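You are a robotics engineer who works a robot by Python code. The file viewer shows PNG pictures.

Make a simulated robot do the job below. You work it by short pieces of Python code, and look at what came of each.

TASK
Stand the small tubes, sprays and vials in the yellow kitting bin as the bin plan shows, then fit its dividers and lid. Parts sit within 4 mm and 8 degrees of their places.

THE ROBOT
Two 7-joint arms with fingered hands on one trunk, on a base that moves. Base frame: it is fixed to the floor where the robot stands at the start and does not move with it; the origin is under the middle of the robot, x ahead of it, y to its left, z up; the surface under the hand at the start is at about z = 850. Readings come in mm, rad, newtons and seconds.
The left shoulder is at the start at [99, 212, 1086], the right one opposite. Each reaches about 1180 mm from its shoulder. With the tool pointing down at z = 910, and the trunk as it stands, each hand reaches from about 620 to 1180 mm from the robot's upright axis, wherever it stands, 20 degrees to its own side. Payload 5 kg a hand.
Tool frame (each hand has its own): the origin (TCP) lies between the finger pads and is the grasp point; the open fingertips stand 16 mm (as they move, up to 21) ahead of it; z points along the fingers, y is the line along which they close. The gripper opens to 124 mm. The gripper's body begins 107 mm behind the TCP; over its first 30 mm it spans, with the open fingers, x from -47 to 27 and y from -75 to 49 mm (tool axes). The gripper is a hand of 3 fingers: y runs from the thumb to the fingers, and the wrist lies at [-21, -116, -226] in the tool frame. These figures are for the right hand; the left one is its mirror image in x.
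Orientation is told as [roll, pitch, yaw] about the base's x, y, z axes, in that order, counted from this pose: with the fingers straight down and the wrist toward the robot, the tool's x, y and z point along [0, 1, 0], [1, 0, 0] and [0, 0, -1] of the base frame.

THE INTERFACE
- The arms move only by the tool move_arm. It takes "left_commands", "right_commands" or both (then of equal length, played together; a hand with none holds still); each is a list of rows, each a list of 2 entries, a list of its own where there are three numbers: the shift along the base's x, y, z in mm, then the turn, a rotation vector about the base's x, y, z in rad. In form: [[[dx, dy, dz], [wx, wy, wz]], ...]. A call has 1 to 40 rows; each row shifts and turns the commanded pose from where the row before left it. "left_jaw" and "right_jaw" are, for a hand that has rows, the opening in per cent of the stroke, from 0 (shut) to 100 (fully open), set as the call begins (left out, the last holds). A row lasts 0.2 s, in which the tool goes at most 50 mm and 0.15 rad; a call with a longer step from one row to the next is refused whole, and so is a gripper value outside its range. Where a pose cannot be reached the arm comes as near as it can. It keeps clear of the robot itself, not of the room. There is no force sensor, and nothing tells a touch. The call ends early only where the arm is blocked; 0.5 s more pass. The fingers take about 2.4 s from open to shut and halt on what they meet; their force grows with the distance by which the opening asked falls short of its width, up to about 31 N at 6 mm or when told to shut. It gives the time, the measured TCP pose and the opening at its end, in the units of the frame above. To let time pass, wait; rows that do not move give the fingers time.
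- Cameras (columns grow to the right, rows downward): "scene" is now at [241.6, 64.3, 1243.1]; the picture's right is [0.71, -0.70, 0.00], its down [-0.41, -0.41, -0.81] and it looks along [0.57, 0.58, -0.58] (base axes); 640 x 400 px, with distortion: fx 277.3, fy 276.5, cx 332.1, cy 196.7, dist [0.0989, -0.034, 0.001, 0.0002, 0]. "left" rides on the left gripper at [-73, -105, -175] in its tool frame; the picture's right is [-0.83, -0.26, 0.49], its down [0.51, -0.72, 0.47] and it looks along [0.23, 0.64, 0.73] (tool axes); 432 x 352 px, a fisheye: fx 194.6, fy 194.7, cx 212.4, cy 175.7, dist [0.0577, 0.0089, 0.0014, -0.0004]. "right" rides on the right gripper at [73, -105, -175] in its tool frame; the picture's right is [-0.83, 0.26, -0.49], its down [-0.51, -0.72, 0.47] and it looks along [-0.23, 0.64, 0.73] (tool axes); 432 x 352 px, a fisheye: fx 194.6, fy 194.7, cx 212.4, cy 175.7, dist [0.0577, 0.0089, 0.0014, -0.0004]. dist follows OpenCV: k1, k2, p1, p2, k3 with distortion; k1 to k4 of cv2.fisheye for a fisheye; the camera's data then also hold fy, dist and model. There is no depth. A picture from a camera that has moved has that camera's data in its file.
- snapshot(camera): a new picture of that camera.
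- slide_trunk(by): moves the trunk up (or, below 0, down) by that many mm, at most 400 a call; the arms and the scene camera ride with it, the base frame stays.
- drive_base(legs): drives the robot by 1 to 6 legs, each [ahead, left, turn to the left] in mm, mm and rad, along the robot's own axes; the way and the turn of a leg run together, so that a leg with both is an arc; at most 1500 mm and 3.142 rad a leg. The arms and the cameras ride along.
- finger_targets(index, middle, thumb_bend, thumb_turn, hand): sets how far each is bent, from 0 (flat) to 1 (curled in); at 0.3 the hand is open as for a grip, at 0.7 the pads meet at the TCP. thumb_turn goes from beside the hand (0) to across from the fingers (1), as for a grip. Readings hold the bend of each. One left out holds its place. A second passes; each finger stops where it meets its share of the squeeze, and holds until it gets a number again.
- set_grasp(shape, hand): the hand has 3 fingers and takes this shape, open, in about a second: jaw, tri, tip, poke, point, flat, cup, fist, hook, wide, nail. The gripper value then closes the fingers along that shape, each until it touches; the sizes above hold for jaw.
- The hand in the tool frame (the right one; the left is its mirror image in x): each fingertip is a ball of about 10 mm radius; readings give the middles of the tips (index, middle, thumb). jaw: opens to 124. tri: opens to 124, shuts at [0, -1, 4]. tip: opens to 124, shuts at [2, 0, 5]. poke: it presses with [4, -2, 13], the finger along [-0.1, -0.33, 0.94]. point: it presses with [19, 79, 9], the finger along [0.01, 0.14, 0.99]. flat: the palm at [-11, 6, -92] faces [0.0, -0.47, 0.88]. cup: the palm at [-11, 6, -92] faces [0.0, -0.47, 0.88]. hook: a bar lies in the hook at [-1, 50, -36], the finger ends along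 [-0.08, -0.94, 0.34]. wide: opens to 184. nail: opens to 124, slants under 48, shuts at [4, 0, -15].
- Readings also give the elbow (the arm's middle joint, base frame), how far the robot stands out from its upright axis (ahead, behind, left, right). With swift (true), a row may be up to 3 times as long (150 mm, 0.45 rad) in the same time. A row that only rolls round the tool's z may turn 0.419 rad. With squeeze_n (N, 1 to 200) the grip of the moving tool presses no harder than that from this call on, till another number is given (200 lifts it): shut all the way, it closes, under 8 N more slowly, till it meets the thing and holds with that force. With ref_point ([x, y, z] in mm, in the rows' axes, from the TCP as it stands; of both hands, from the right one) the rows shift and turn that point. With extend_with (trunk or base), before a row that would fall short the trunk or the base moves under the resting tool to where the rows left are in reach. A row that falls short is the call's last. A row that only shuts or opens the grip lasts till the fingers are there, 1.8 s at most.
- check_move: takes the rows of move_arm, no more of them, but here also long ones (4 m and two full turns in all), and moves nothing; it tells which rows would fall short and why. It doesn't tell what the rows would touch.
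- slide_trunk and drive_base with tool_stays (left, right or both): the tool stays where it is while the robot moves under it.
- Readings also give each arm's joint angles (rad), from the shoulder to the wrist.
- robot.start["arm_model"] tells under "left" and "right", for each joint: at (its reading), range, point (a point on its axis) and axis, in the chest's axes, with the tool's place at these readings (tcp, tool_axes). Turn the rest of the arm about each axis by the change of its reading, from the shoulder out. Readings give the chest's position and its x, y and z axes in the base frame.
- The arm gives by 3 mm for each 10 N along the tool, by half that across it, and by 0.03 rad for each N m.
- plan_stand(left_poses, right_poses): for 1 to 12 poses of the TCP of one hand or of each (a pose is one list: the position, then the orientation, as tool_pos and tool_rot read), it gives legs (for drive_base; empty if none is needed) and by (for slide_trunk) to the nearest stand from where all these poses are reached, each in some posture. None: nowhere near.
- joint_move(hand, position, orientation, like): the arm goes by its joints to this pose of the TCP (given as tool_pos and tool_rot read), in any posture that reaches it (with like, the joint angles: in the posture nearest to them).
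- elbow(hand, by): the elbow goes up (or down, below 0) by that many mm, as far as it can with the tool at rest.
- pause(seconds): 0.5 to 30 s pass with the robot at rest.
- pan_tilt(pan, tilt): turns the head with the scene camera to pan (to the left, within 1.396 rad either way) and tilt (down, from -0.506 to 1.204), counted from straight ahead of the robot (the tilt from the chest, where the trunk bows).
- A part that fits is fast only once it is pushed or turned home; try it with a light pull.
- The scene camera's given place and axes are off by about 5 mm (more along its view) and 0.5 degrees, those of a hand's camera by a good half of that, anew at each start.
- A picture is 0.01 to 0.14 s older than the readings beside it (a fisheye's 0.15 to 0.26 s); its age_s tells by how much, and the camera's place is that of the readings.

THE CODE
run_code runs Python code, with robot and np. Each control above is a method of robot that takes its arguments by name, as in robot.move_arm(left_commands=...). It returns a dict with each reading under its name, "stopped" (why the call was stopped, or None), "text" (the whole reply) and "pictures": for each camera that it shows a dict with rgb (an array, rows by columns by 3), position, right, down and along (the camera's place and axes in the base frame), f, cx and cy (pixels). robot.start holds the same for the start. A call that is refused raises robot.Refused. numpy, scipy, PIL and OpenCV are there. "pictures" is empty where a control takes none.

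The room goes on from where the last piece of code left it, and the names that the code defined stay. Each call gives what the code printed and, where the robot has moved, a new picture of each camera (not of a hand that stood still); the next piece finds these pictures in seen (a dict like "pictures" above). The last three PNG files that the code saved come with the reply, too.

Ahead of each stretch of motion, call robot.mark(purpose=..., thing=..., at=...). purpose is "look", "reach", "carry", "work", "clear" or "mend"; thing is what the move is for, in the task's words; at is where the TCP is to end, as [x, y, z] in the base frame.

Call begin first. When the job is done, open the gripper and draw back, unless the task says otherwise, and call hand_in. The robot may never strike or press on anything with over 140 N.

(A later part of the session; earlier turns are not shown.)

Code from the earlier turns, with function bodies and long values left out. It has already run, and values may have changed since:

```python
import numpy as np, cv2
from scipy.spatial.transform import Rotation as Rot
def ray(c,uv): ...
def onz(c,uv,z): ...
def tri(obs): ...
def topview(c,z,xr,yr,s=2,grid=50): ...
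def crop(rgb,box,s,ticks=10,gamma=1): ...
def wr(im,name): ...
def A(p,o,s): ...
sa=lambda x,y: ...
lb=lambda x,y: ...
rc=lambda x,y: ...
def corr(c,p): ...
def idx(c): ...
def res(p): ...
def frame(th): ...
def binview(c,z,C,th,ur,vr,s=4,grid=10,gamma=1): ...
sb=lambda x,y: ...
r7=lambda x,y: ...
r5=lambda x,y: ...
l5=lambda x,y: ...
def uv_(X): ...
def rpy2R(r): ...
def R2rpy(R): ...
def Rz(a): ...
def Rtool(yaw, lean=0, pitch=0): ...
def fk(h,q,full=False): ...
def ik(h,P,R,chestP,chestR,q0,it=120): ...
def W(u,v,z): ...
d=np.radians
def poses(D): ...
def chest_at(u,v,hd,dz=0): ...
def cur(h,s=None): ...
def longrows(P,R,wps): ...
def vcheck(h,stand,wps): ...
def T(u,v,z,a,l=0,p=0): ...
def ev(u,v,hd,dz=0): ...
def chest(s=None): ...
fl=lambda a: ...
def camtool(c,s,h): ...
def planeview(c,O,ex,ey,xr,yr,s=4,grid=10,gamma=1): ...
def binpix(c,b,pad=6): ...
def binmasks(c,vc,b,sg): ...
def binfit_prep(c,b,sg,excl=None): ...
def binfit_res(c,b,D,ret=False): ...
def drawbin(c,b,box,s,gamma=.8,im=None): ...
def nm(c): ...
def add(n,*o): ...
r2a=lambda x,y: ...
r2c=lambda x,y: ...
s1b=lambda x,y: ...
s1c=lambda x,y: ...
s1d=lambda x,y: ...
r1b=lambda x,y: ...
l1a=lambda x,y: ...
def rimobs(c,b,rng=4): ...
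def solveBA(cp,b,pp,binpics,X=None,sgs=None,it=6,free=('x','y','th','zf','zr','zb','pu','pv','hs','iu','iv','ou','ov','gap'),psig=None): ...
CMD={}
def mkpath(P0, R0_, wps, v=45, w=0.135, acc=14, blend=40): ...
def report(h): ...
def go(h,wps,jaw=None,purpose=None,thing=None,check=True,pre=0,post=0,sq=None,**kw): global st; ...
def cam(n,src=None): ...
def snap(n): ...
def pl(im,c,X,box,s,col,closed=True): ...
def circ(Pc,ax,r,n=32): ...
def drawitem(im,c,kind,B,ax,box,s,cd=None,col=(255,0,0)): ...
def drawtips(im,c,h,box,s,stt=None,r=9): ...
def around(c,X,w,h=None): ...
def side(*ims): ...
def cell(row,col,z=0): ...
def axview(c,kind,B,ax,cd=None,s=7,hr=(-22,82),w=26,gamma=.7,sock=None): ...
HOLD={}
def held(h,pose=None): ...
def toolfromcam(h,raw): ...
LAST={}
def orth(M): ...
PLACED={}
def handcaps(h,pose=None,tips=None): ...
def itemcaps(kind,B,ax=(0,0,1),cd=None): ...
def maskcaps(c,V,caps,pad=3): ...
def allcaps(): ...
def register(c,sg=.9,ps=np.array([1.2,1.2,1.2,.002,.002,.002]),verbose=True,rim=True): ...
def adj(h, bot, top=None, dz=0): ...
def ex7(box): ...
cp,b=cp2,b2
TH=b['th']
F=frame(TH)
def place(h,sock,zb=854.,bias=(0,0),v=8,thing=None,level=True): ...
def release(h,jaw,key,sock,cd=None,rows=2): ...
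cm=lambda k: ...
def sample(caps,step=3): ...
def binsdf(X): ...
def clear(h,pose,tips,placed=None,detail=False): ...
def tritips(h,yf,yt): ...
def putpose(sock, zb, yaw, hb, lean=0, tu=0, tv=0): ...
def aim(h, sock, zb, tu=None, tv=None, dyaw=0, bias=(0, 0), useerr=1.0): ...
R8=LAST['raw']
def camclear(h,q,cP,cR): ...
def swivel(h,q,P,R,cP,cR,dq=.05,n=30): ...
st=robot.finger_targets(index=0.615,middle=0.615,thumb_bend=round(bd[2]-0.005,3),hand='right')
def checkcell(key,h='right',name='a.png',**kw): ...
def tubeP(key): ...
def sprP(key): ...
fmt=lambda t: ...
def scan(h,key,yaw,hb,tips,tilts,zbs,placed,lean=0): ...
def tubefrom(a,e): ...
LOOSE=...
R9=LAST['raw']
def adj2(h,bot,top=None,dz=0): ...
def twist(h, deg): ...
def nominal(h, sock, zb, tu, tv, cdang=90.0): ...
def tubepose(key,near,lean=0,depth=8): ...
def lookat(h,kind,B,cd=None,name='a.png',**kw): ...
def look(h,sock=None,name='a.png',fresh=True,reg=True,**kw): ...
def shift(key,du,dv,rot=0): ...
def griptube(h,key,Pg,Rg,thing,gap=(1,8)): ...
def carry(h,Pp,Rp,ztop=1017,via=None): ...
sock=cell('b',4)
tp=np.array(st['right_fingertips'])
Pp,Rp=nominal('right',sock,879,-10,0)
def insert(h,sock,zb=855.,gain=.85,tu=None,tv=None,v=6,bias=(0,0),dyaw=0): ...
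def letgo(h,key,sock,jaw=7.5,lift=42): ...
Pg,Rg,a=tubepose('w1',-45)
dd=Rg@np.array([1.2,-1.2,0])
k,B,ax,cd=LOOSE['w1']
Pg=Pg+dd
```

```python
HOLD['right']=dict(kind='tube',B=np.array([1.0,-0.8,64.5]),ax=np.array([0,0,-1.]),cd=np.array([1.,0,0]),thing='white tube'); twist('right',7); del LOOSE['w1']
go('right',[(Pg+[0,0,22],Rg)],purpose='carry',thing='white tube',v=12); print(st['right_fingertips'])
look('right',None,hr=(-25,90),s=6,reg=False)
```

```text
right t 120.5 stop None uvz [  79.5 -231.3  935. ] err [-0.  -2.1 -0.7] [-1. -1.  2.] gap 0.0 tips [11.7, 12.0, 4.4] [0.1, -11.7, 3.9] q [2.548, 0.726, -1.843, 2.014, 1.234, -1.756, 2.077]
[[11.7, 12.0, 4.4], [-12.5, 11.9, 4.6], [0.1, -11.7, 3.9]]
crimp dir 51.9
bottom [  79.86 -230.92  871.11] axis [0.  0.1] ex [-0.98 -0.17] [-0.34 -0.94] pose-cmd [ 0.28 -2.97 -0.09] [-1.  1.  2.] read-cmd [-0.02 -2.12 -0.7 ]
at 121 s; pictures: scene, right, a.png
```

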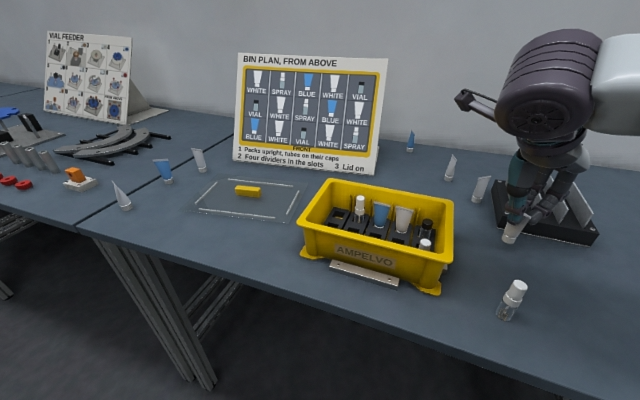

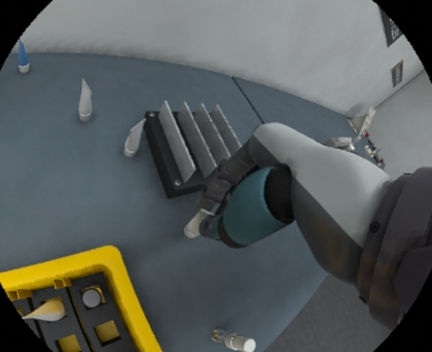

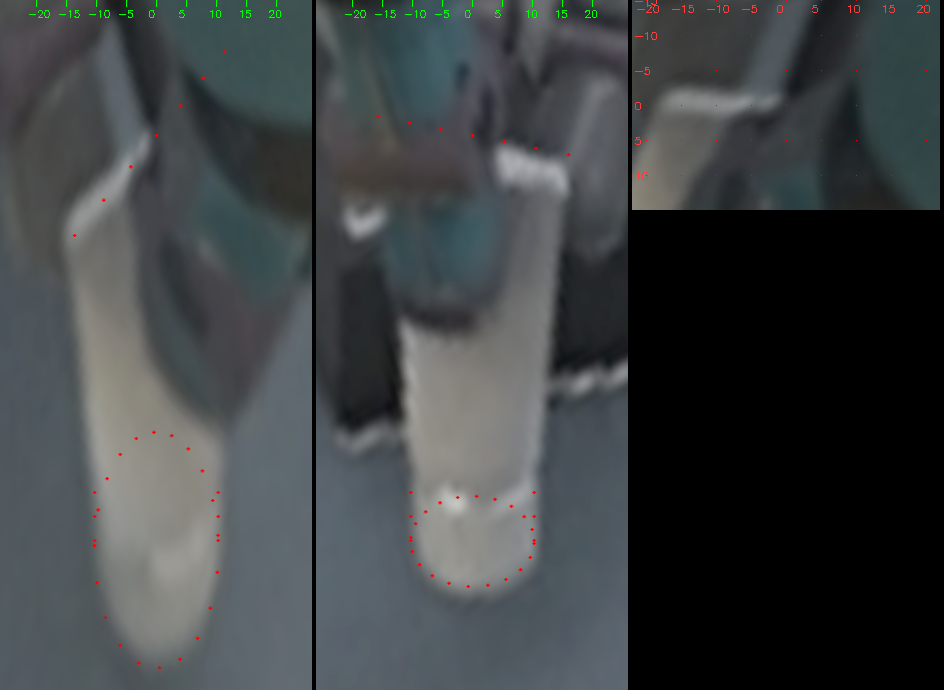

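```python
adj('right',(0.3,0.4),(-.8,-.5),dz=-1); twist('right',-2)
sock=cell('f',4); tp=np.array(st['right_fingertips'])
for tu in(6,8,10): print(tu,[fmt(clear('right',nominal('right',sock,zb,tu,0),tp+[[0,3,0],[0,3,0],[0,-3,0]],detail=True)) for zb in (857,860)])
Pp,Rp=nominal('right',sock,878,7.5,0); carry('right',Pp+F[1]*.8,Rp)
look('right',sock,hr=(-35,88),s=6)
```

```text
in hand [ 0.59 -0.73 65.5 ] [0.99 0.25]
6 ['(-0.8,17.2)', '(0.9,17.3)']
8 ['(2.0,18.4)', '(3.5,18.5)']
10 ['(4.5,19.7)', '(6.1,19.7)']
right t 123.7 stop None uvz [-34.7 -46.2 942.2] err [-1.5 -1.3 -0.7] [-0.  3. -1.] gap 1.3 tips [11.7, 12.0, 4.4] [-0.5, -12.2, 3.3] q [2.519, 0.552, -1.686, 2.155, 1.314, -1.555, 1.763]
  reg [ 0.67 -0.04 -2.01] [-1.   0.2 -0.3] [(11294, 0.16), (19, 0.61)]
crimp dir 89.9
bottom [-42.96 -44.71 878.63] axis [7.7 0.1] ex [-0.61 -0.79] [ 0.04 -1.  ] pose-cmd [-0.74 -1.45  0.61] [-1.  3. -0.] read-cmd [-1.53 -1.26 -0.68]
off socket [-0.95 -0.72]
at 124 s; pictures: scene, right, a.png
```

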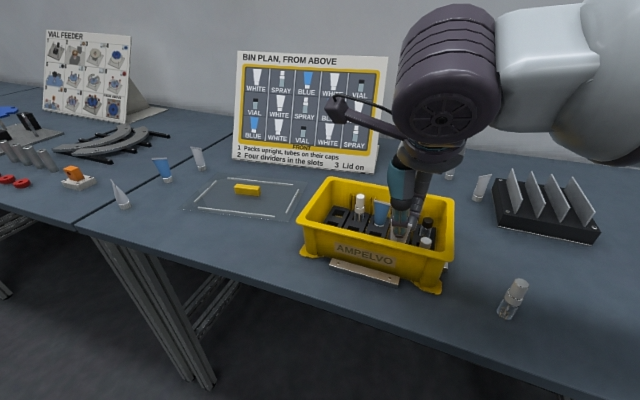

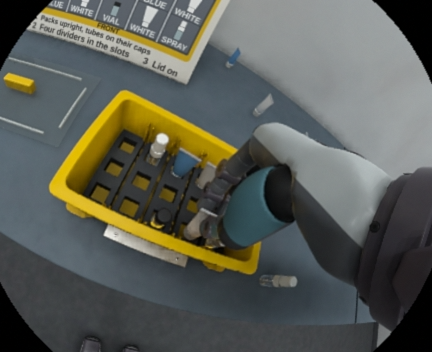

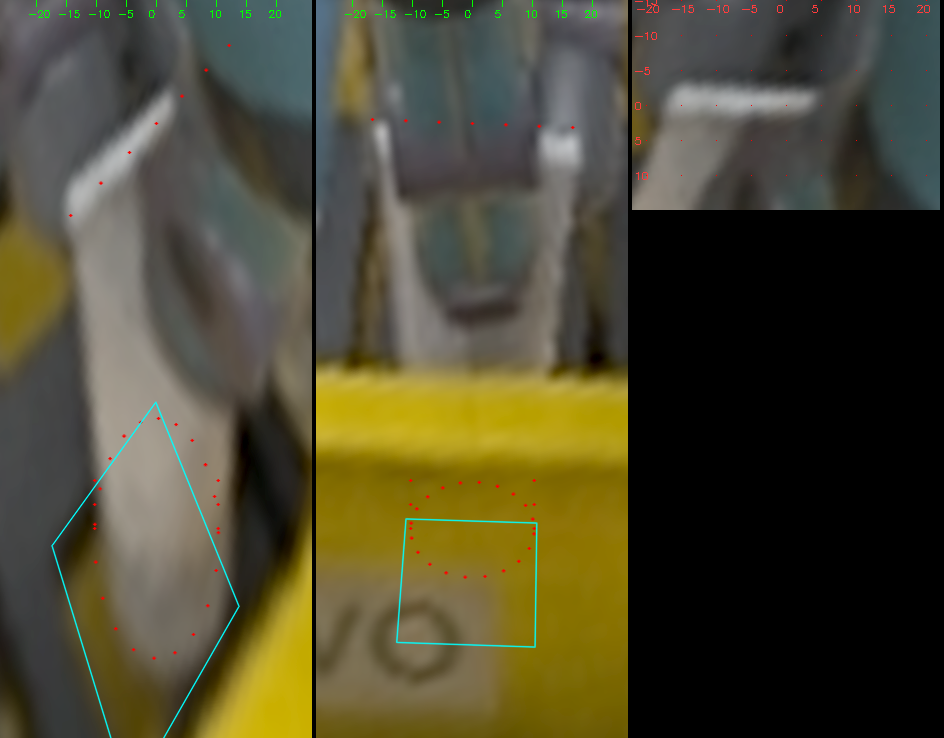

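```python
adj2('right',(-2.4,-0.3),(0.7,-1),dz=-1.3)
P1,R1_=aim('right',sock,872,bias=(-.3,0),useerr=.9)
go('right',[(P1,R1_,4)],purpose='carry',thing='white tube',acc=3)
look('right',sock,hr=(-35,88),s=6)
```

```text
in hand [ 0.05 -3.08 67.1 ] [0.62 2.88]
right t 125.0 stop None uvz [-30.2 -47.  936.7] err [-0.2 -3.  -0.9] [-0.  3. -1.] gap 1.3 tips [11.7, 12.0, 4.4] [-0.5, -12.2, 3.3] q [2.513, 0.548, -1.703, 2.149, 1.304, -1.541, 1.763]
  reg [-1.09 -0.91 -1.58] [ 0.2 -1.  -0.4] [(11754, 0.17), (18, 0.55)]
crimp dir 89.8
bottom [-42.45 -43.35 871.9 ] axis [10.2 -0.7] ex [-0.59 -0.8 ] [ 0.03 -1.  ] pose-cmd [-0.88 -0.85  0.45] [ 1.  2. -1.] read-cmd [-0.21 -2.98 -0.9 ]
off socket [-0.44  0.64]
at 125 s; pictures: scene, right, a.png
```

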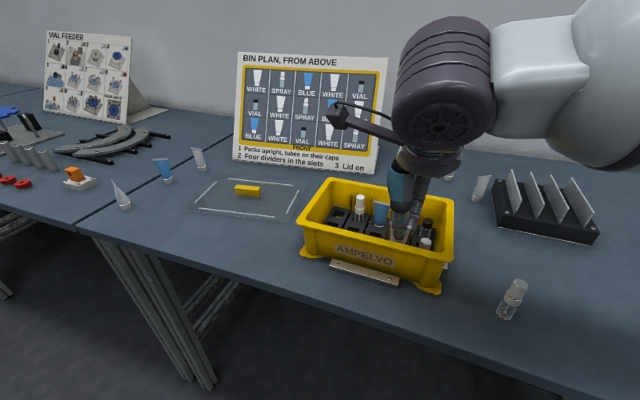

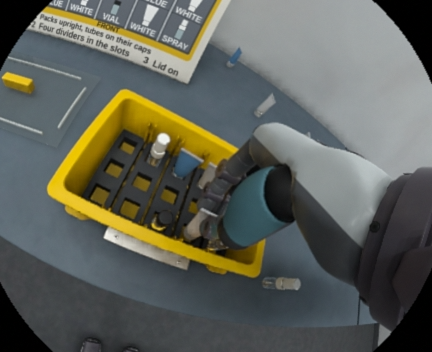

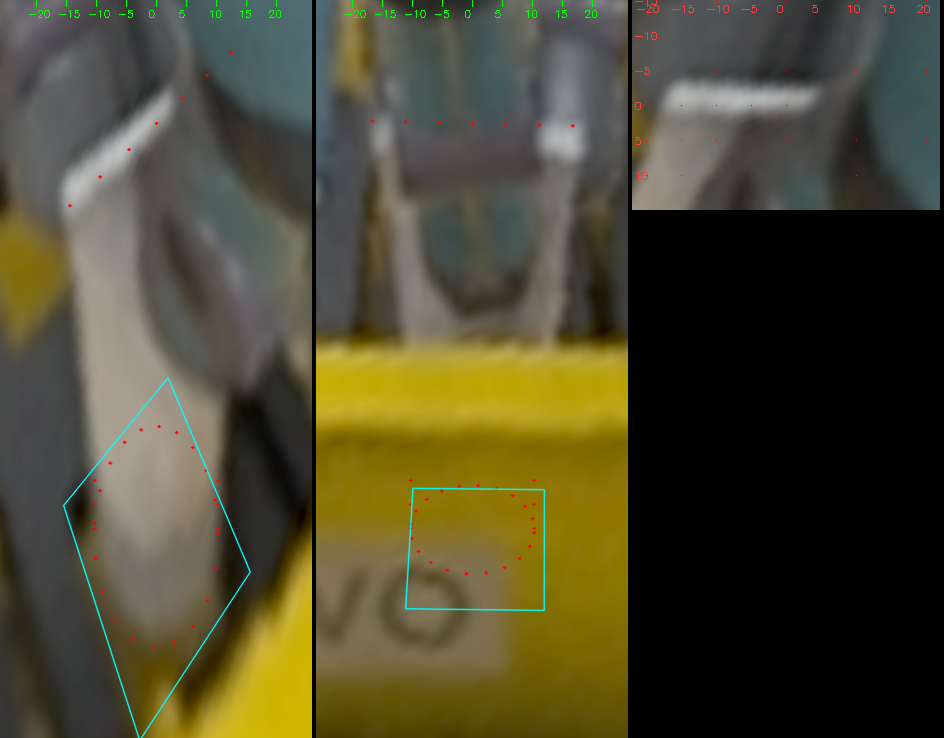

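```python
adj2('right',(0.5,-0.5),(0.8,-.5))
insert('right',sock,859,bias=(-.5,0),v=4.5)
look('right',sock,hr=(-25,88),s=5)
```

```text
in hand [-0.4  -2.55 67.03] [0.65 3.13]
right t 126.2 stop None uvz [-31.2 -46.9 923.1] err [-0.7 -2.7 -1.6] [-0.  3. -1.] gap 1.3 tips [11.7, 12.0, 4.4] [-0.5, -12.2, 3.3] q [2.496, 0.55, -1.712, 2.157, 1.279, -1.536, 1.775]
  reg [-0.09  0.85 -1.17] [-2.1 -0.1 -0.7] [(12262, 0.17), (18, 0.6)]
crimp dir 89.9
bottom [-43.7  -45.05 857.52] axis [10.5 -0.6] ex [-0.59 -0.8 ] [ 0.03 -1.  ] pose-cmd [-1.99 -1.81 -1.04] [-0.  3.  0.] read-cmd [-0.68 -2.74 -1.6 ]
off socket [-1.69 -1.07]
at 126 s; pictures: scene, right, a.png
```

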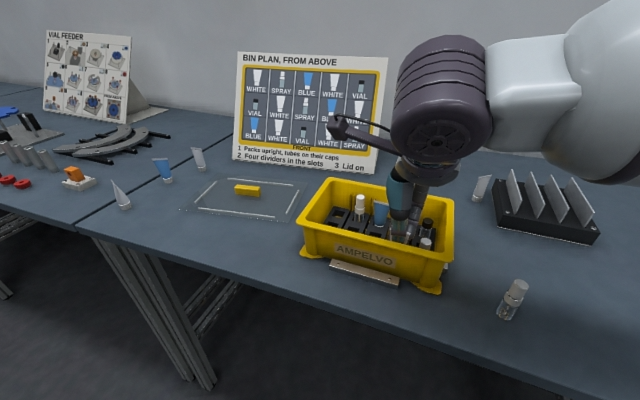

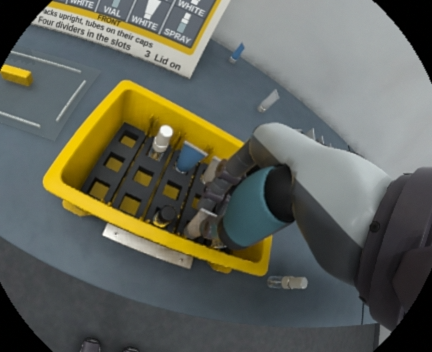

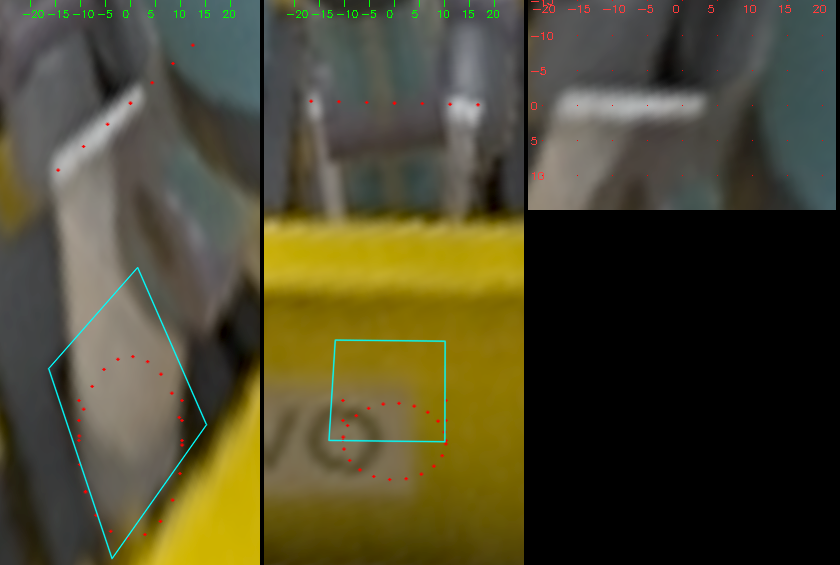

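```python
letgo('right','f4',sock,jaw=6.5)
checkcell('f4',hr=(-20,85),s=4,name='b.png')
pl_=dict(PLACED); zbs=(856,859)
for lean in (-25,-35):
    print('lean',lean); scan('right','m4',0,62,(14,14),[(0,0),(0,-4)],zbs,pl_,lean); scan('right','m4',0,62,(14,14),[(0,0),(0,-4)],zbs,{**pl_,'m3':sprP('m3')},lean)
for yaw in (0,30,45,60,75,90): scan('right','m3',yaw,67,(15,18),[(0,0)],zbs,{**pl_,'m4':tubeP('m4')})
P0,R0_=CMD['right']
for lean in (-20,-25,-30,-35):
    Pg,Rg,a=tubepose('b3',110,lean,11)
    r=robot.check_move(right_commands=longrows(P0,R0_,[(Pg+[0,0,100],Rg),(Pg,Rg)])); print(lean,a,r['text'][:120])
    q,ep,er,mg,pts=ik('right',Pg,Rg,*chest(),[2.3,0.1,-1.5,.6,2,-1,-1.6],30); print(q,ep,camclear('right',q,*chest()),uv_(pts[:,5]))
```

```text
right t 127.3 stop None uvz [-31.2 -46.8 923.4] err [-0.6 -2.6 -1.3] [-0.  3. -1.] gap 7.0 tips [12.2, 13.7, 5.9] [-1.0, -15.3, 4.8] q [2.496, 0.55, -1.712, 2.157, 1.279, -1.536, 1.775]
right t 128.9 stop None uvz [-30.3 -45.1 965. ] err [ 0.2 -0.9 -1.7] [-0.  3. -1.] gap 6.3 tips [12.2, 13.7, 5.9] [0.2, -14.5, 4.3] q [2.562, 0.548, -1.672, 2.135, 1.365, -1.56, 1.738]
lean -25
   m4 yaw 0 tilt (0, 0) ['(18.1,-1.8)', '(19.2,-0.6)']
   m4 yaw 0 tilt (0, -4) ['(18.7,-1.6)', '(20.0,-0.1)']
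   m4 yaw 0 tilt (0, 0) ['(18.1,-1.8)', '(19.2,-0.6)']
   m4 yaw 0 tilt (0, -4) ['(18.7,-1.6)', '(20.0,-0.1)']
lean -35
   m4 yaw 0 tilt (0, 0) ['(16.9,-2.3)', '(17.5,-1.5)']
   m4 yaw 0 tilt (0, -4) ['(17.3,-3.1)', '(18.1,-1.7)']
   m4 yaw 0 tilt (0, 0) ['(16.9,-2.3)', '(17.5,-1.5)']
   m4 yaw 0 tilt (0, -4) ['(17.3,-3.1)', '(18.1,-1.7)']
   m3 yaw 0 tilt (0, 0) ['(24.8,3.1)', '(25.7,5.2)']
   m3 yaw 30 tilt (0, 0) ['(24.1,1.5)', '(25.2,3.8)']
   m3 yaw 45 tilt (0, 0) ['(27.2,3.1)', '(28.2,5.2)']
   m3 yaw 60 tilt (0, 0) ['(30.7,2.6)', '(32.2,3.5)']
   m3 yaw 75 tilt (0, 0) ['(35.9,-1.2)', '(37.2,0.3)']
   m3 yaw 90 tilt (0, 0) ['(39.9,-2.8)', '(40.6,-1.0)']
-20 116.81288430926548 right hand would fall short: row 1, 2 (row 1: the arm is stretched; short by 72.0 mm and 0.332 rad; no clear posture rea
[ 2.24 -0.09 -1.39  0.03  2.14 -1.49 -1.98] 88.79790017037377 (-73, 79) [ 360.8  -152.9  1116.77]
-25 116.81288430926548 right hand would fall short: row 1, 2 (row 1: the arm is stretched; short by 60.0 mm and 0.262 rad; no clear posture rea
[ 2.23 -0.08 -1.37  0.03  2.14 -1.43 -2.04] 72.32858995724358 (-66, 84) [ 361.87 -158.   1110.69]
-30 116.81288430926548 right hand would fall short: row 1, 2 (row 1: the arm is stretched; short by 46.0 mm and 0.192 rad; no clear posture rea
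[ 2.22 -0.08 -1.34  0.03  2.14 -1.37 -2.11] 55.66837727950058 (-59, 90) [ 362.86 -163.04 1104.14]
-35 116.81288430926548 right hand would fall short: row 1, 2 (row 1: the arm is stretched; short by 33.0 mm and 0.14 rad; no clear posture reac
[ 2.21 -0.05 -1.31  0.08  2.14 -1.3  -2.16] 40.73078432341794 (-51, 94) [ 361.52 -168.44 1096.69]
at 129 s; pictures: scene, right, b.png
```

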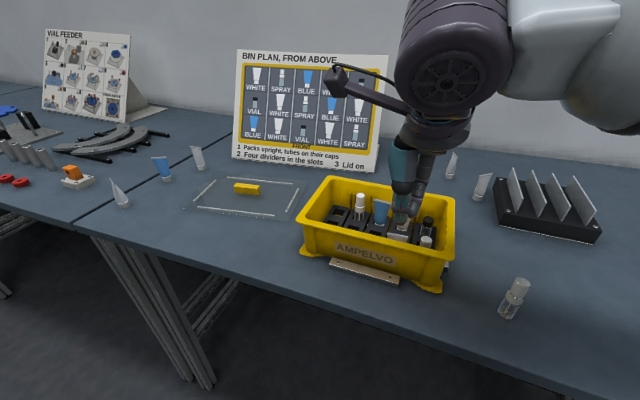

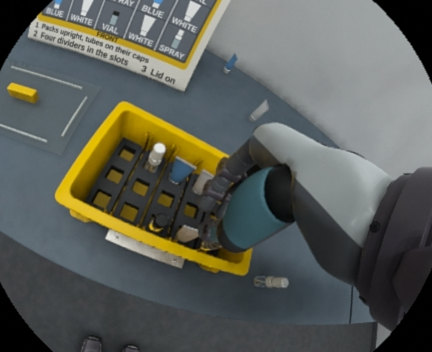

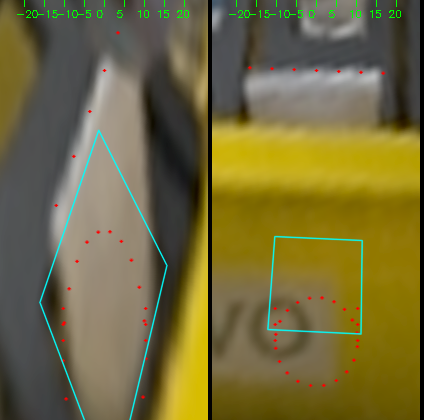

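```python
c8=corr(R8,cp[2]); c9=corr(R9,cp[2])
Ea,Eb=onz(c8,(200.6,136.3),917),onz(c8,(200.3,156.0),917); print(uv_(Ea),uv_(Eb),np.degrees(np.arctan2(*(F@(Ea-Eb))[1::-1])))
B3=LOOSE['b3'][1]
for yaw,lean in ((117,-35),(110,-35),(105,-35),(100,-35),(100,-30),(95,-30),(90,-25),(110,-42)):
    Rg=Rtool(TH+d(yaw),d(lean)); Pg=B3-F[0]*3+[0,0,56.5]-Rg@[0,0,4.7]
    r=robot.check_move(right_commands=longrows(P0,R0_,[(Pg+[0,0,70]-F[0]*40,Rg),(Pg,Rg)])); print(yaw,lean,r['text'].split('\n')[0])
```

```text
[457.17  -0.64 917.  ] [426.6  -16.26 917.  ] 27.074048850203376
117 -35 right hand would fall short: row 2 (row 2: the arm is stretched; short by 73.0 mm and 0.0 rad; no clear posture reaches the last pose from here; it does with the base 100.0 mm ahead and 0.0 to the left; it does with the tool turned by [0.052, -0.471, -0.209] rad about the base axes; with extend_with the robot looks for a place from which the rows are in reach)
110 -35 right hand would fall short: row 2 (row 2: the arm is stretched; short by 34.0 mm and 0.0 rad; the last pose is in reach with the trunk moved by -100.0 mm; with extend_with the robot looks for a place from which the rows are in reach)
105 -35 right hand would fall short: row 2 (row 2: the arm is stretched; short by 9.0 mm and 0.0 rad; the last pose is in reach with the trunk moved by -50.0 mm; with extend_with the robot looks for a place from which the rows are in reach)
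100 -35 every row is in reach
100 -30 right hand would fall short: row 2 (row 2: the arm is stretched; short by 27.0 mm and 0.0 rad; the last pose is in reach with the trunk moved by -100.0 mm; with extend_with the robot looks for a place from which the rows are in reach)
95 -30 right hand would fall short: row 2 (row 2: the arm is stretched; short by 6.0 mm and 0.0 rad; another posture of the arm reaches the last pose; with extend_with the robot looks for a place from which the rows are in reach)
90 -25 right hand would fall short: row 2 (row 2: the arm is stretched; short by 23.0 mm and 0.0 rad; the last pose is in reach with the trunk moved by -100.0 mm; with extend_with the robot looks for a place from which the rows are in reach)
110 -42 every row is in reach
at 129 s; pictures: scene
```

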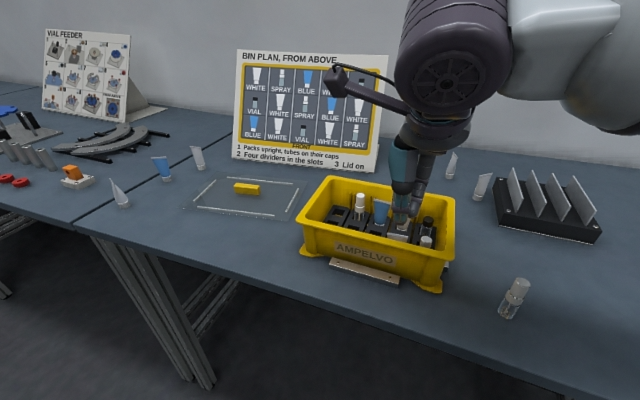

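```python
LOOSE['b3']=('tube',np.r_[((Ea+Eb)/2)[:2],849.5]+F[0]*1.5-F[1]*1,(0,0,1),(Ea-Eb)/np.linalg.norm(Ea-Eb))
SF=LOOSE['sF'][1]; P0,R0_=CMD['right']
for yaw in (55,70,85):
    Rg=Rtool(TH+d(yaw)); Pg=SF+[0,0,67]
    r=robot.check_move(right_commands=longrows(P0,R0_,[(Pg+[0,0,60],Rg),(Pg,Rg),(Pg+[0,0,105],Rg)])); q=ik('right',Pg,Rg,*chest(),st['right_joint angles'],30)[0]
    print(yaw,r['text'].split('\n')[0],q,camclear('right',q,*chest()),clear('right',putpose(cell('m',3),855,yaw,67),tritips('right',16,19),detail=True))
Rg=Rtool(TH+d(70)); Pg=SF+[0,0,67]-Rg@[.3,.5,0]
go('right',[(np.r_[Pg[:2],980],Rg),(Pg+[0,0,28],Rg,22)],jaw=24,purpose='reach',thing='spray',blend=25)
lookat('right','spray',SF,hr=(-25,95),s=5)
```

```text
55 every row is in reach [ 2.38  1.18 -1.62  2.34  1.51 -0.99  0.33] (33, 102) (np.float64(28.6), np.float64(4.4))
70 every row is in reach [ 2.36  1.17 -1.61  2.27  1.73 -0.97 -0.06] (3, 107) (np.float64(33.4), np.float64(9.8))
85 every row is in reach [ 2.33  1.13 -1.58  2.19  1.92 -1.03 -0.42] (-26, 104) (np.float64(38.7), np.float64(14.5))
right t 132.2 stop None uvz [ -74.4 -216.7  943.9] err [-0.9 -3.7 -0.6] [-3. -1. -4.] gap 26.3 tips [12.2, 24.1, 4.7] [-0.4, -25.8, 3.7] q [2.367, 1.169, -1.559, 2.258, 1.765, -1.014, -0.065]
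ex [ 0.58 -0.81] [-0.43 -0.9 ] item in tool [ 2.1   2.4  95.74] pose-cmd [ 0.72 -2.23  0.75] read-cmd [-0.86 -3.68 -0.6 ]
at 132 s; pictures: scene, right, a.png
```

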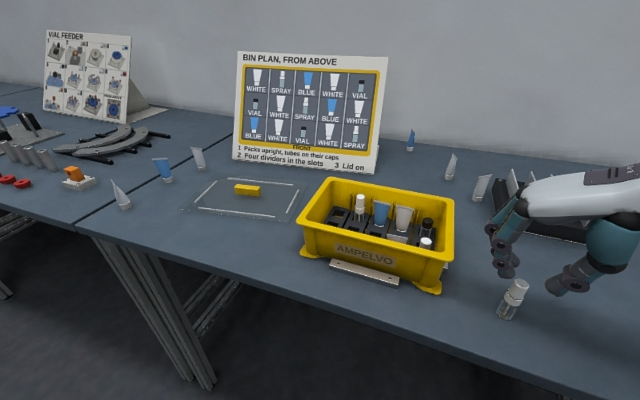

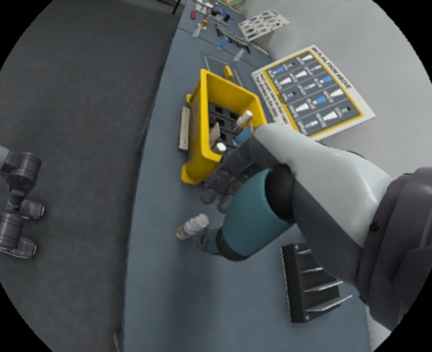

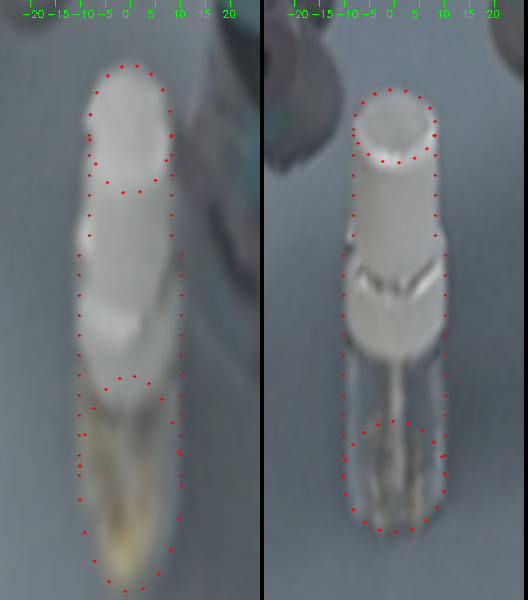

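```python
e=LAST['pose'][0]-CMD['right'][0]; Pg=Pg-np.r_[e[:2],0]
go('right',[(Pg,Rg)],purpose='reach',thing='spray',v=12)
go('right',[],jaw=0,sq=4,post=1); print(st['right_fingertips'])
assert 3<st['right_finger_gap']<16
del LOOSE['sF']
HOLD['right']=dict(kind='spray',B=np.array([0,0,67.5]),ax=np.array([0,0,-1.]))
sock=cell('m',3)
Pp,Rp=putpose(sock,881,82,67.5); carry('right',Pp+F[1]*1.2,Rp,1020)
look('right',sock,hr=(-35,88),s=6)
```

```text
right t 133.5 stop None uvz [ -73.1 -212.9  917.9] err [ 1.1 -2.1  1.4] [-3. -1. -4.] gap 26.3 tips [12.2, 24.1, 4.7] [-0.4, -25.8, 3.7] q [2.321, 1.168, -1.573, 2.269, 1.71, -0.981, -0.056]
right t 134.7 stop None uvz [ -73.1 -213.1  917.7] err [ 1.2 -2.2  1.2] [-3. -1. -4.] gap 6.7 tips [12.6, 10.3, 5.2] [0.0, -15.2, 3.1] q [2.321, 1.168, -1.573, 2.269, 1.71, -0.979, -0.056]
[[12.6, 10.3, 5.2], [-13.2, 13.6, 4.1], [0.0, -15.2, 3.1]]
right t 138.0 stop None uvz [ -0.2  -0.6 948.5] err [-0.2 -1.8  0. ] [-4.  3. -2.] gap 6.2 tips [12.7, 10.6, 5.3] [0.3, -14.9, 3.8] q [2.365, 0.637, -1.573, 1.915, 1.785, -0.976, -0.099]
  reg [-0.7   0.07  0.31] [ 0.  -0.3  1.5] [(10500, 0.17), (18, 0.26)]
bottom [ -1.67   0.82 879.89] axis [0.1 0.1] ex [ 0.73 -0.68] [ 0.15 -0.99] pose-cmd [-1.53 -0.25 -1.11] [-2.  2. -2.] read-cmd [-0.24 -1.77  0.  ]
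off socket [-1.67  0.82]
at 138 s; pictures: scene, right, a.png
```

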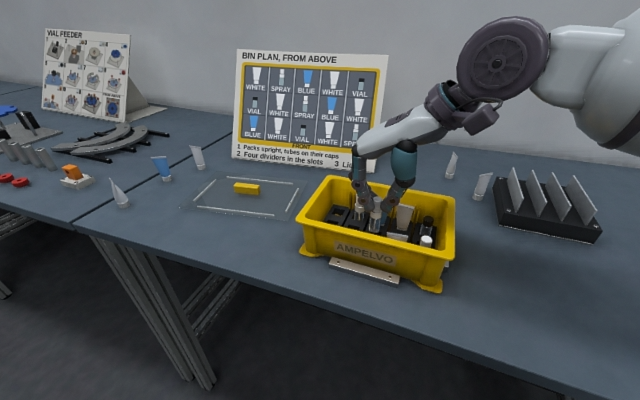

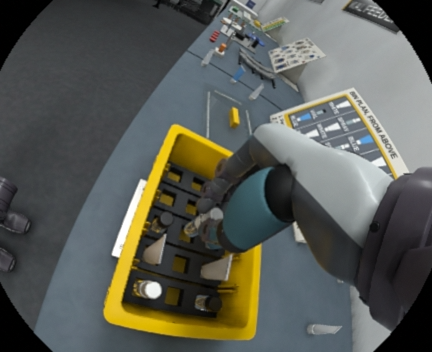

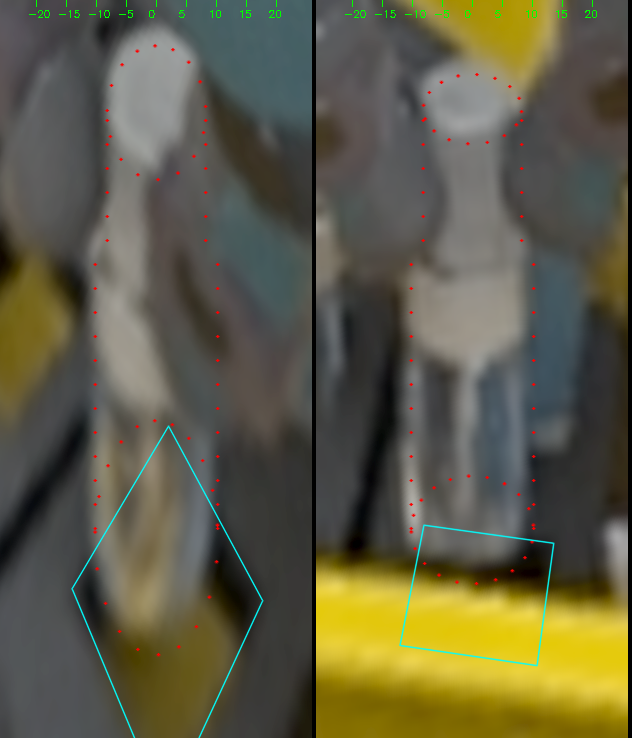

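```python
adj('right',(-0.6,-1.1),(-0.4,-0.5),dz=1.8)
insert('right',sock,855,v=6)
look('right',sock,hr=(-25,88),s=5)
```

```text
in hand [-0.09  1.18 65.7 ] [ 0.21 -0.58]
right t 140.1 stop None uvz [  1.   -1.  919.7] err [-0.2 -0.5 -2.1] [-4.  3. -2.] gap 5.7 tips [12.1, 11.9, 4.4] [0.3, -14.9, 3.8] q [2.344, 0.642, -1.6, 1.923, 1.756, -0.942, -0.105]
  reg [-1.05 -0.49  0.64] [ 0.9 -0.4  1.6] [(10660, 0.2), (18, 0.35)]
bottom [ -0.06   0.27 853.31] axis [-0.2 -0.5] ex [ 0.73 -0.69] [ 0.14 -0.99] pose-cmd [-1.37 -0.34 -2.8 ] [-1.  2. -3.] read-cmd [-0.2  -0.5  -2.12]
off socket [-0.06  0.27]
at 140 s; pictures: scene, right, a.png
```

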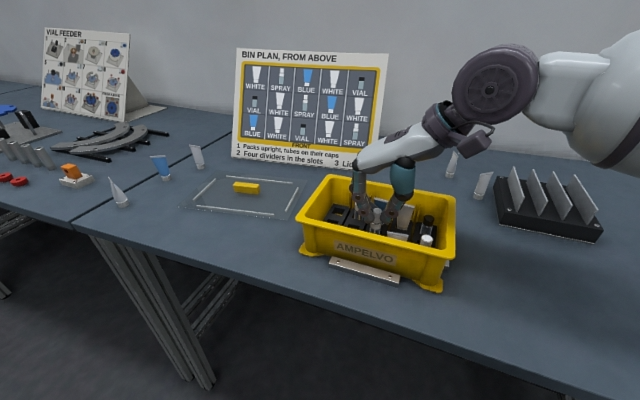

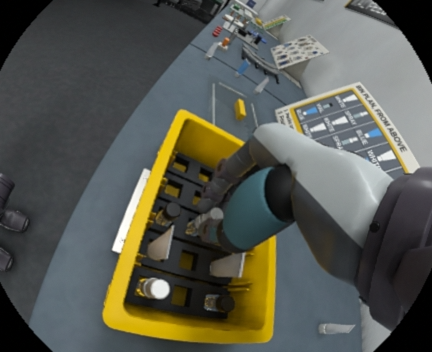

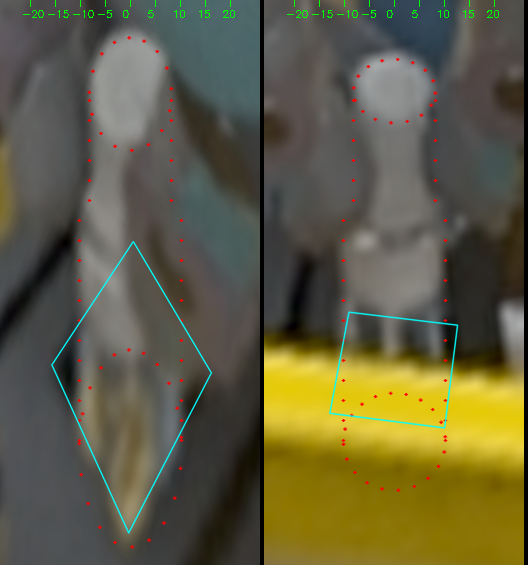

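```python
letgo('right','m3',sock,jaw=11,lift=45)
B3=LOOSE['b3'][1]; P0,R0_=CMD['right']; print(uv_(B3))
for yaw,lean in ((117,-40),(117,-36),(112,-36),(108,-36),(108,-33),(104,-33),(104,-30),(100,-30)):
    Rg=Rtool(TH+d(yaw),d(lean)); Pg=B3+[0,0,55.5]-Rg@[0,0,4.7]
    r=robot.check_move(right_commands=longrows(P0,R0_,[(Pg+[0,0,70]-F[0]*40,Rg),(Pg+[0,0,35],Rg),(Pg,Rg)])); print(yaw,lean,r['text'].split('\n')[0][:110])
```

```text
right t 141.3 stop None uvz [  0.9  -1.2 919.7] err [-0.3 -0.7 -2.1] [-2.  3. -2.] gap 12.2 tips [12.8, 15.5, 5.6] [0.1, -18.2, 4.1] q [2.344, 0.642, -1.6, 1.923, 1.756, -0.941, -0.105]
right t 143.0 stop None uvz [  2.5  -0.6 966.6] err [ 1.3 -0.1 -0.2] [-4.  4. -2.] gap 12.1 tips [12.8, 15.5, 5.6] [0.1, -18.2, 4.1] q [2.372, 0.639, -1.555, 1.904, 1.805, -0.997, -0.106]
[443.38  -9.45 849.5 ]
117 -40 right hand would fall short: row 2, 3 (row 2: the arm is stretched; short by 16.0 mm and 0.0 rad; the last pos
117 -36 right hand would fall short: row 2, 3 (row 2: the arm is stretched; short by 35.0 mm and 0.0 rad; the last pos
112 -36 right hand would fall short: row 2, 3 (row 2: the arm is stretched; short by 17.0 mm and 0.0 rad; the last pos
108 -36 right hand would fall short: row 2 (row 2: the arm is stretched; short by 4.0 mm and 0.0 rad; another posture 
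108 -33 right hand would fall short: row 2, 3 (row 2: the arm is stretched; short by 18.0 mm and 0.0 rad; the last pos
104 -33 right hand would fall short: row 2, 3 (row 2: the arm is stretched; short by 7.0 mm and 0.0 rad; the last pose
104 -30 right hand would fall short: row 2, 3 (row 2: the arm is stretched; short by 22.0 mm and 0.0 rad; the last pos
100 -30 right hand would fall short: row 2, 3 (row 2: the arm is stretched; short by 9.0 mm and 0.0 rad; the last pose
at 143 s; pictures: scene, right
```

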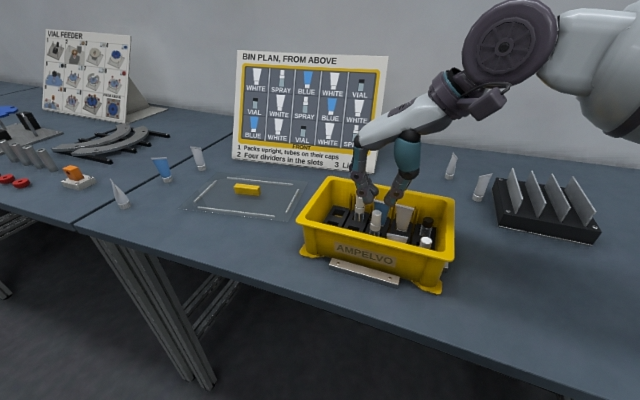

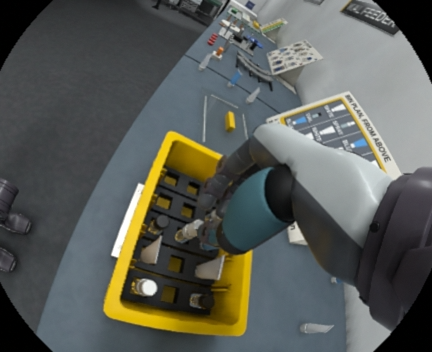

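```python
def drive(legs,purpose,thing,h):
    global st
    old={k:cur(k) for k in CMD}; x,y,hd=st['robot x, y, heading']; p=np.array([x,y,0.]); a=hd
    for f,l,t in legs:
        V=np.eye(2) if abs(t)<1e-6 else np.array([[np.sin(t),-(1-np.cos(t))],[1-np.cos(t),np.sin(t)]])/t
        p=p+Rz(a)@np.r_[V@[f,l],0]; a+=t
    robot.mark(purpose=purpose,thing=thing,at=fl(p+Rz(a-hd)@(old[h][0]-[x,y,0])))
    st=robot.drive_base(legs=legs); x2,y2,h2=st['robot x, y, heading']; Rr=Rz(h2-hd)
    for k in CMD: CMD[k]=(np.array([x2,y2,0])+Rr@(CMD[k][0]-[x,y,0]),Rr@CMD[k][1]); report(k)
    print(st['robot x, y, heading'],uv_([x2,y2,0]),st['stopped'])
drive([[60.,0.,0.]],'reach','blue tube','right')
P0,R0_=CMD['right']
for yaw,lean in ((117,-33),(117,-30),(113,-30),(110,-28),(107,-25)):
    Rg=Rtool(TH+d(yaw),d(lean)); Pg=B3+[0,0,55.5]-Rg@[0,0,4.7]
    r=robot.check_move(right_commands=longrows(P0,R0_,[(Pg+[0,0,70]-F[0]*40,Rg),(Pg+[0,0,35],Rg),(Pg,Rg)])); print(yaw,lean,uv_(Pg+Rg@[-21,-116,-226]),r['text'].split('\n')[0][:110])
print('wall',uv_(onz(c9,(240,214),850)),uv_(onz(c9,(285,305),850)),uv_(onz(c9,(205,125),850)))
```

```text
right t 144.6 stop None uvz [ 58.8   2.8 966.3] err [-3.   4.9 -0.5] [-2.  1.  7.] gap 12.1 tips [12.8, 15.5, 5.6] [0.1, -18.2, 4.1] q [2.372, 0.639, -1.555, 1.906, 1.805, -0.997, -0.108]
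left t 144.6 stop None uvz [-251.8  464.1 1086.5] err [-4.6  5.6  2.2] [2. 2. 8.] gap 123.9 tips [-9.0, 71.1, 4.8] [0.1, -72.4, 1.5] q [0.183, 1.173, 1.429, 2.288, 1.634, -1.916, 0.342]
[-2.7, 104.9, 0.384] [-599.8  -103.85    0.  ] None
117 -33 [ 399.79 -161.85 1109.92] every row is in reach
117 -30 [ 409.47 -156.92 1115.29] every row is in reach
113 -30 [ 399.27 -154.19 1115.29] every row is in reach
110 -28 [ 398.71 -149.15 1118.55] every row is in reach
107 -25 [ 402.26 -143.32 1122.96] every row is in reach
wall [512.37 -12.06 850.  ] [ 528.8 -206.9  850. ] [522.64 198.46 850.  ]
at 145 s; pictures: scene, right, left
```

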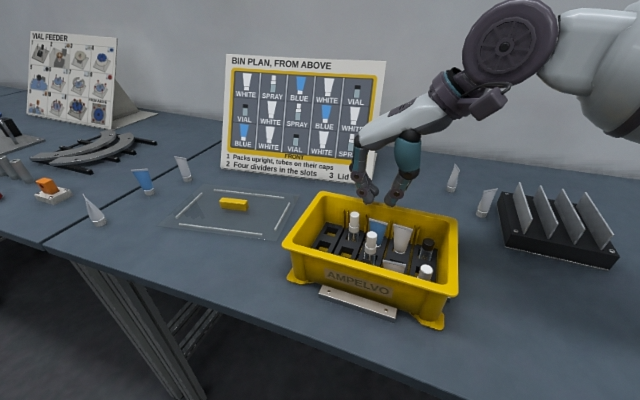

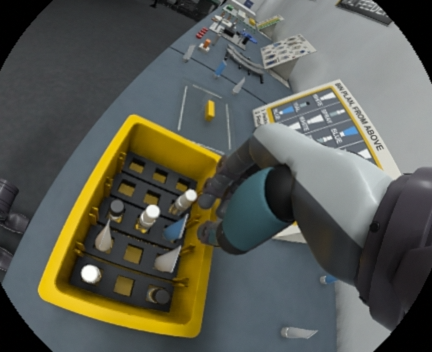

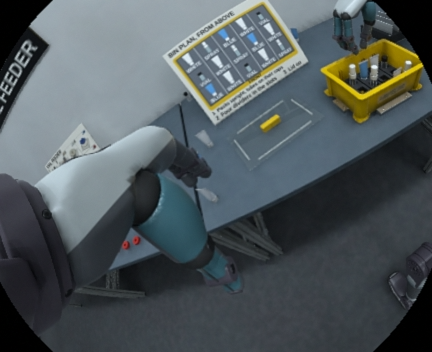

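```python
L2=seen['left']; stL2=st
P_,R_=cur('right'); CMD['right']=(P_-F.T@[0.3,-0.7,-0.4],Rot.from_rotvec(-F.T@np.array([-2,2,-2])/1000).as_matrix()@R_); CMD['left']=cur('left')
register(snap('right')); register(snap('scene'),.7)
Rg=Rtool(TH+d(113),d(-30)); Pg=B3+[0,0,56]-Rg@[0,0,4.7]
go('right',[(Pg+[0,0,70]-F[0]*50,Rg),(Pg+[0,0,36],Rg,22)],jaw=19,purpose='reach',thing='blue tube',blend=25)
lookat('right','tube',B3,LOOSE['b3'][3],hr=(-20,105),s=5.5)
```

```text
reg [0.53 2.13 2.81] [-2.3  1.3  1.9] [(13932, 0.25), (30, 0.4)]
  reg [-0.52  0.47 -0.51] [-1.  -0.2  0.6] [(2884, 0.25), (23, 0.21)]
right t 147.7 stop None uvz [445.1 -10.3 944.7] err [ 3.8  0.1 -0.9] [-3. -1.  1.] gap 21.0 tips [12.9, 20.8, 5.0] [-0.2, -22.7, 4.4] q [2.19, 0.162, -1.288, 0.572, 1.986, -1.236, -1.761]
top view right [0.89 0.46] up [-0.46  0.89]
ex [ 0.85 -0.53] [ 0.06 -1.  ] item in tool [47.56  1.7  82.92] pose-cmd [ 2.52 -0.76 -0.48] read-cmd [ 3.83  0.08 -0.87]
at 148 s; pictures: scene, right, a.png
```

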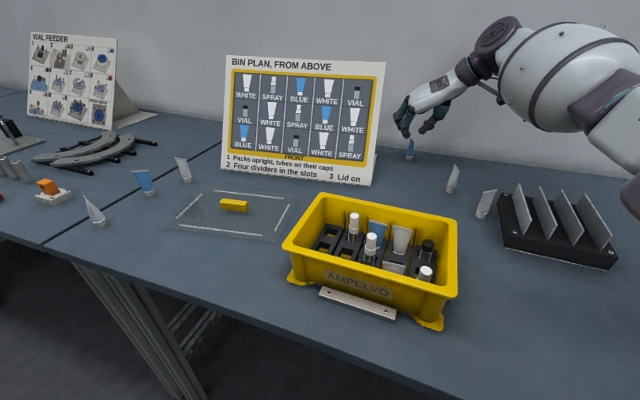

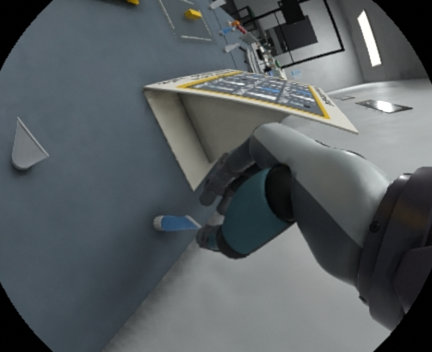

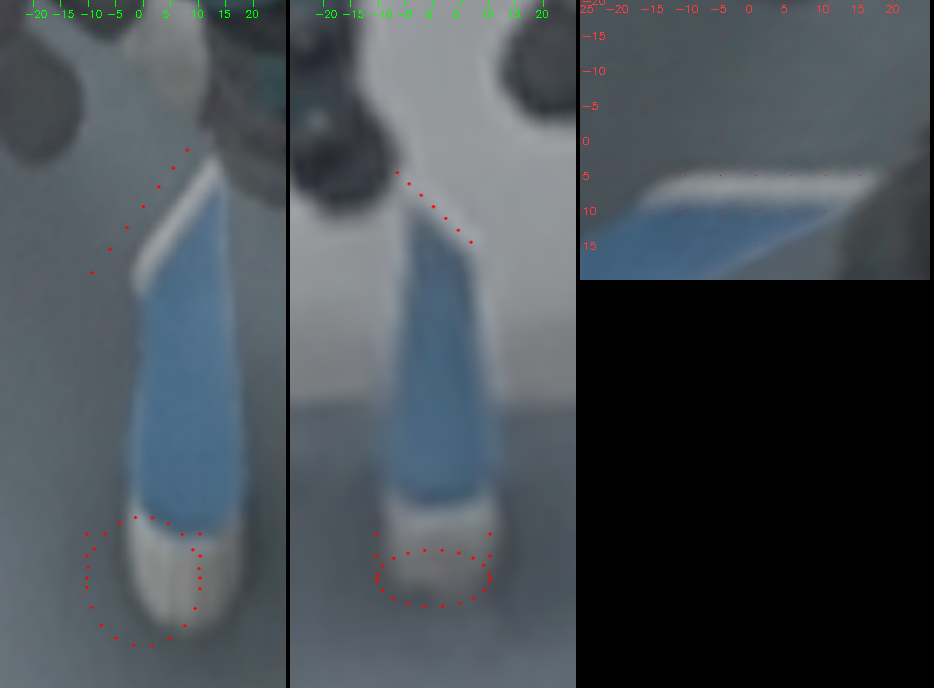

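```python
shift('b3',8.1,-0.8); k,B,ax,cd=LOOSE['b3']; LOOSE['b3']=(k,B-[0,0,2],ax,cd)
lookat('right','tube',LOOSE['b3'][1],LOOSE['b3'][3],hr=(-20,105),s=5.5)
c=LAST['c']; box=(145,180,235,260); im=crop(c['rgb'],box,8,gamma=.7); drawtips(im,c,'right',box,8); wr(im,'b.png')
```

```text
top view right [0.89 0.46] up [-0.46  0.89]
ex [ 0.83 -0.56] [ 0.06 -1.  ] item in tool [42.38 -2.2  88.23] pose-cmd [ 2.52 -0.76 -0.48] read-cmd [ 3.83  0.08 -0.87]
at 148 s; pictures: a.png, b.png
```

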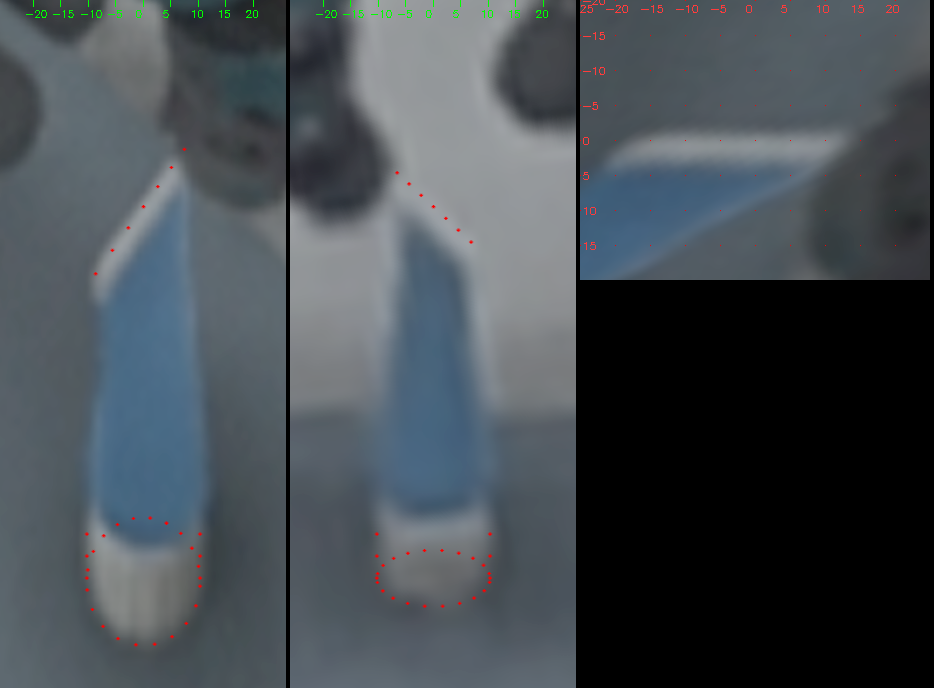

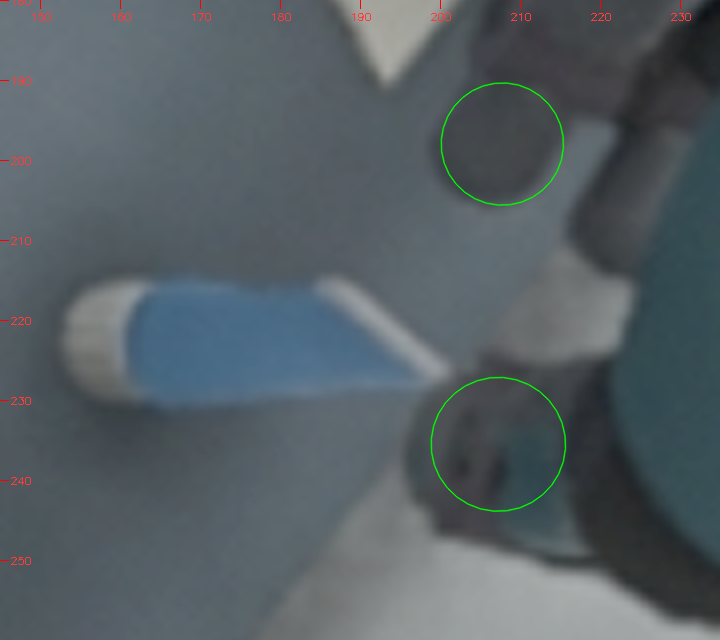

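```python
B3=LOOSE['b3'][1]; e=LAST['pose'][0]-CMD['right'][0]
Pt_=B3+[0,0,55.5]-Rg@[0.2,-.5,4.7]; Pg=Pt_-e
go('right',[(np.r_[Pg[:2],930],Rg,10),(Pg,Rg,12)],purpose='reach',thing='blue tube',blend=6)
go('right',[],jaw=0,sq=3,post=1); print(st['right_fingertips'])
HOLD['right']=dict(kind='tube',B=Rg.T@(B3-Pt_),ax=Rg.T@[0,0,1.],cd=Rg.T@LOOSE['b3'][3],thing='blue tube'); HOLD['right']['cd']*=np.sign(HOLD['right']['cd'][0])
look('right',None,hr=(-25,90),s=5,reg=False,name='b.png')
```

```text
right t 149.2 stop None uvz [449.2  -9.8 907.6] err [ 2.5  0.1 -0.1] [-3. -1. -1.] gap 21.0 tips [12.9, 20.8, 5.0] [-0.2, -22.7, 4.4] q [2.149, 0.15, -1.272, 0.546, 1.967, -1.215, -1.798]
right t 150.5 stop None uvz [449.2 -10.1 907.8] err [ 2.5 -0.2  0.1] [-3. -1. -1.] gap 2.5 tips [13.4, 11.7, 5.3] [0.3, -13.3, 3.6] q [2.149, 0.15, -1.272, 0.546, 1.967, -1.215, -1.798]
[[13.4, 11.7, 5.3], [-11.8, 13.1, 4.5], [0.3, -13.3, 3.6]]
crimp dir 27.1
bottom [449.49 -10.27 848.53] axis [-0.1  0. ] ex [ 0.84 -0.54] [ 0.06 -1.  ] pose-cmd [ 0.38 -0.75  0.54] [-0. -2.  0.] read-cmd [ 2.46 -0.2   0.15]
at 151 s; pictures: scene, right, b.png
```

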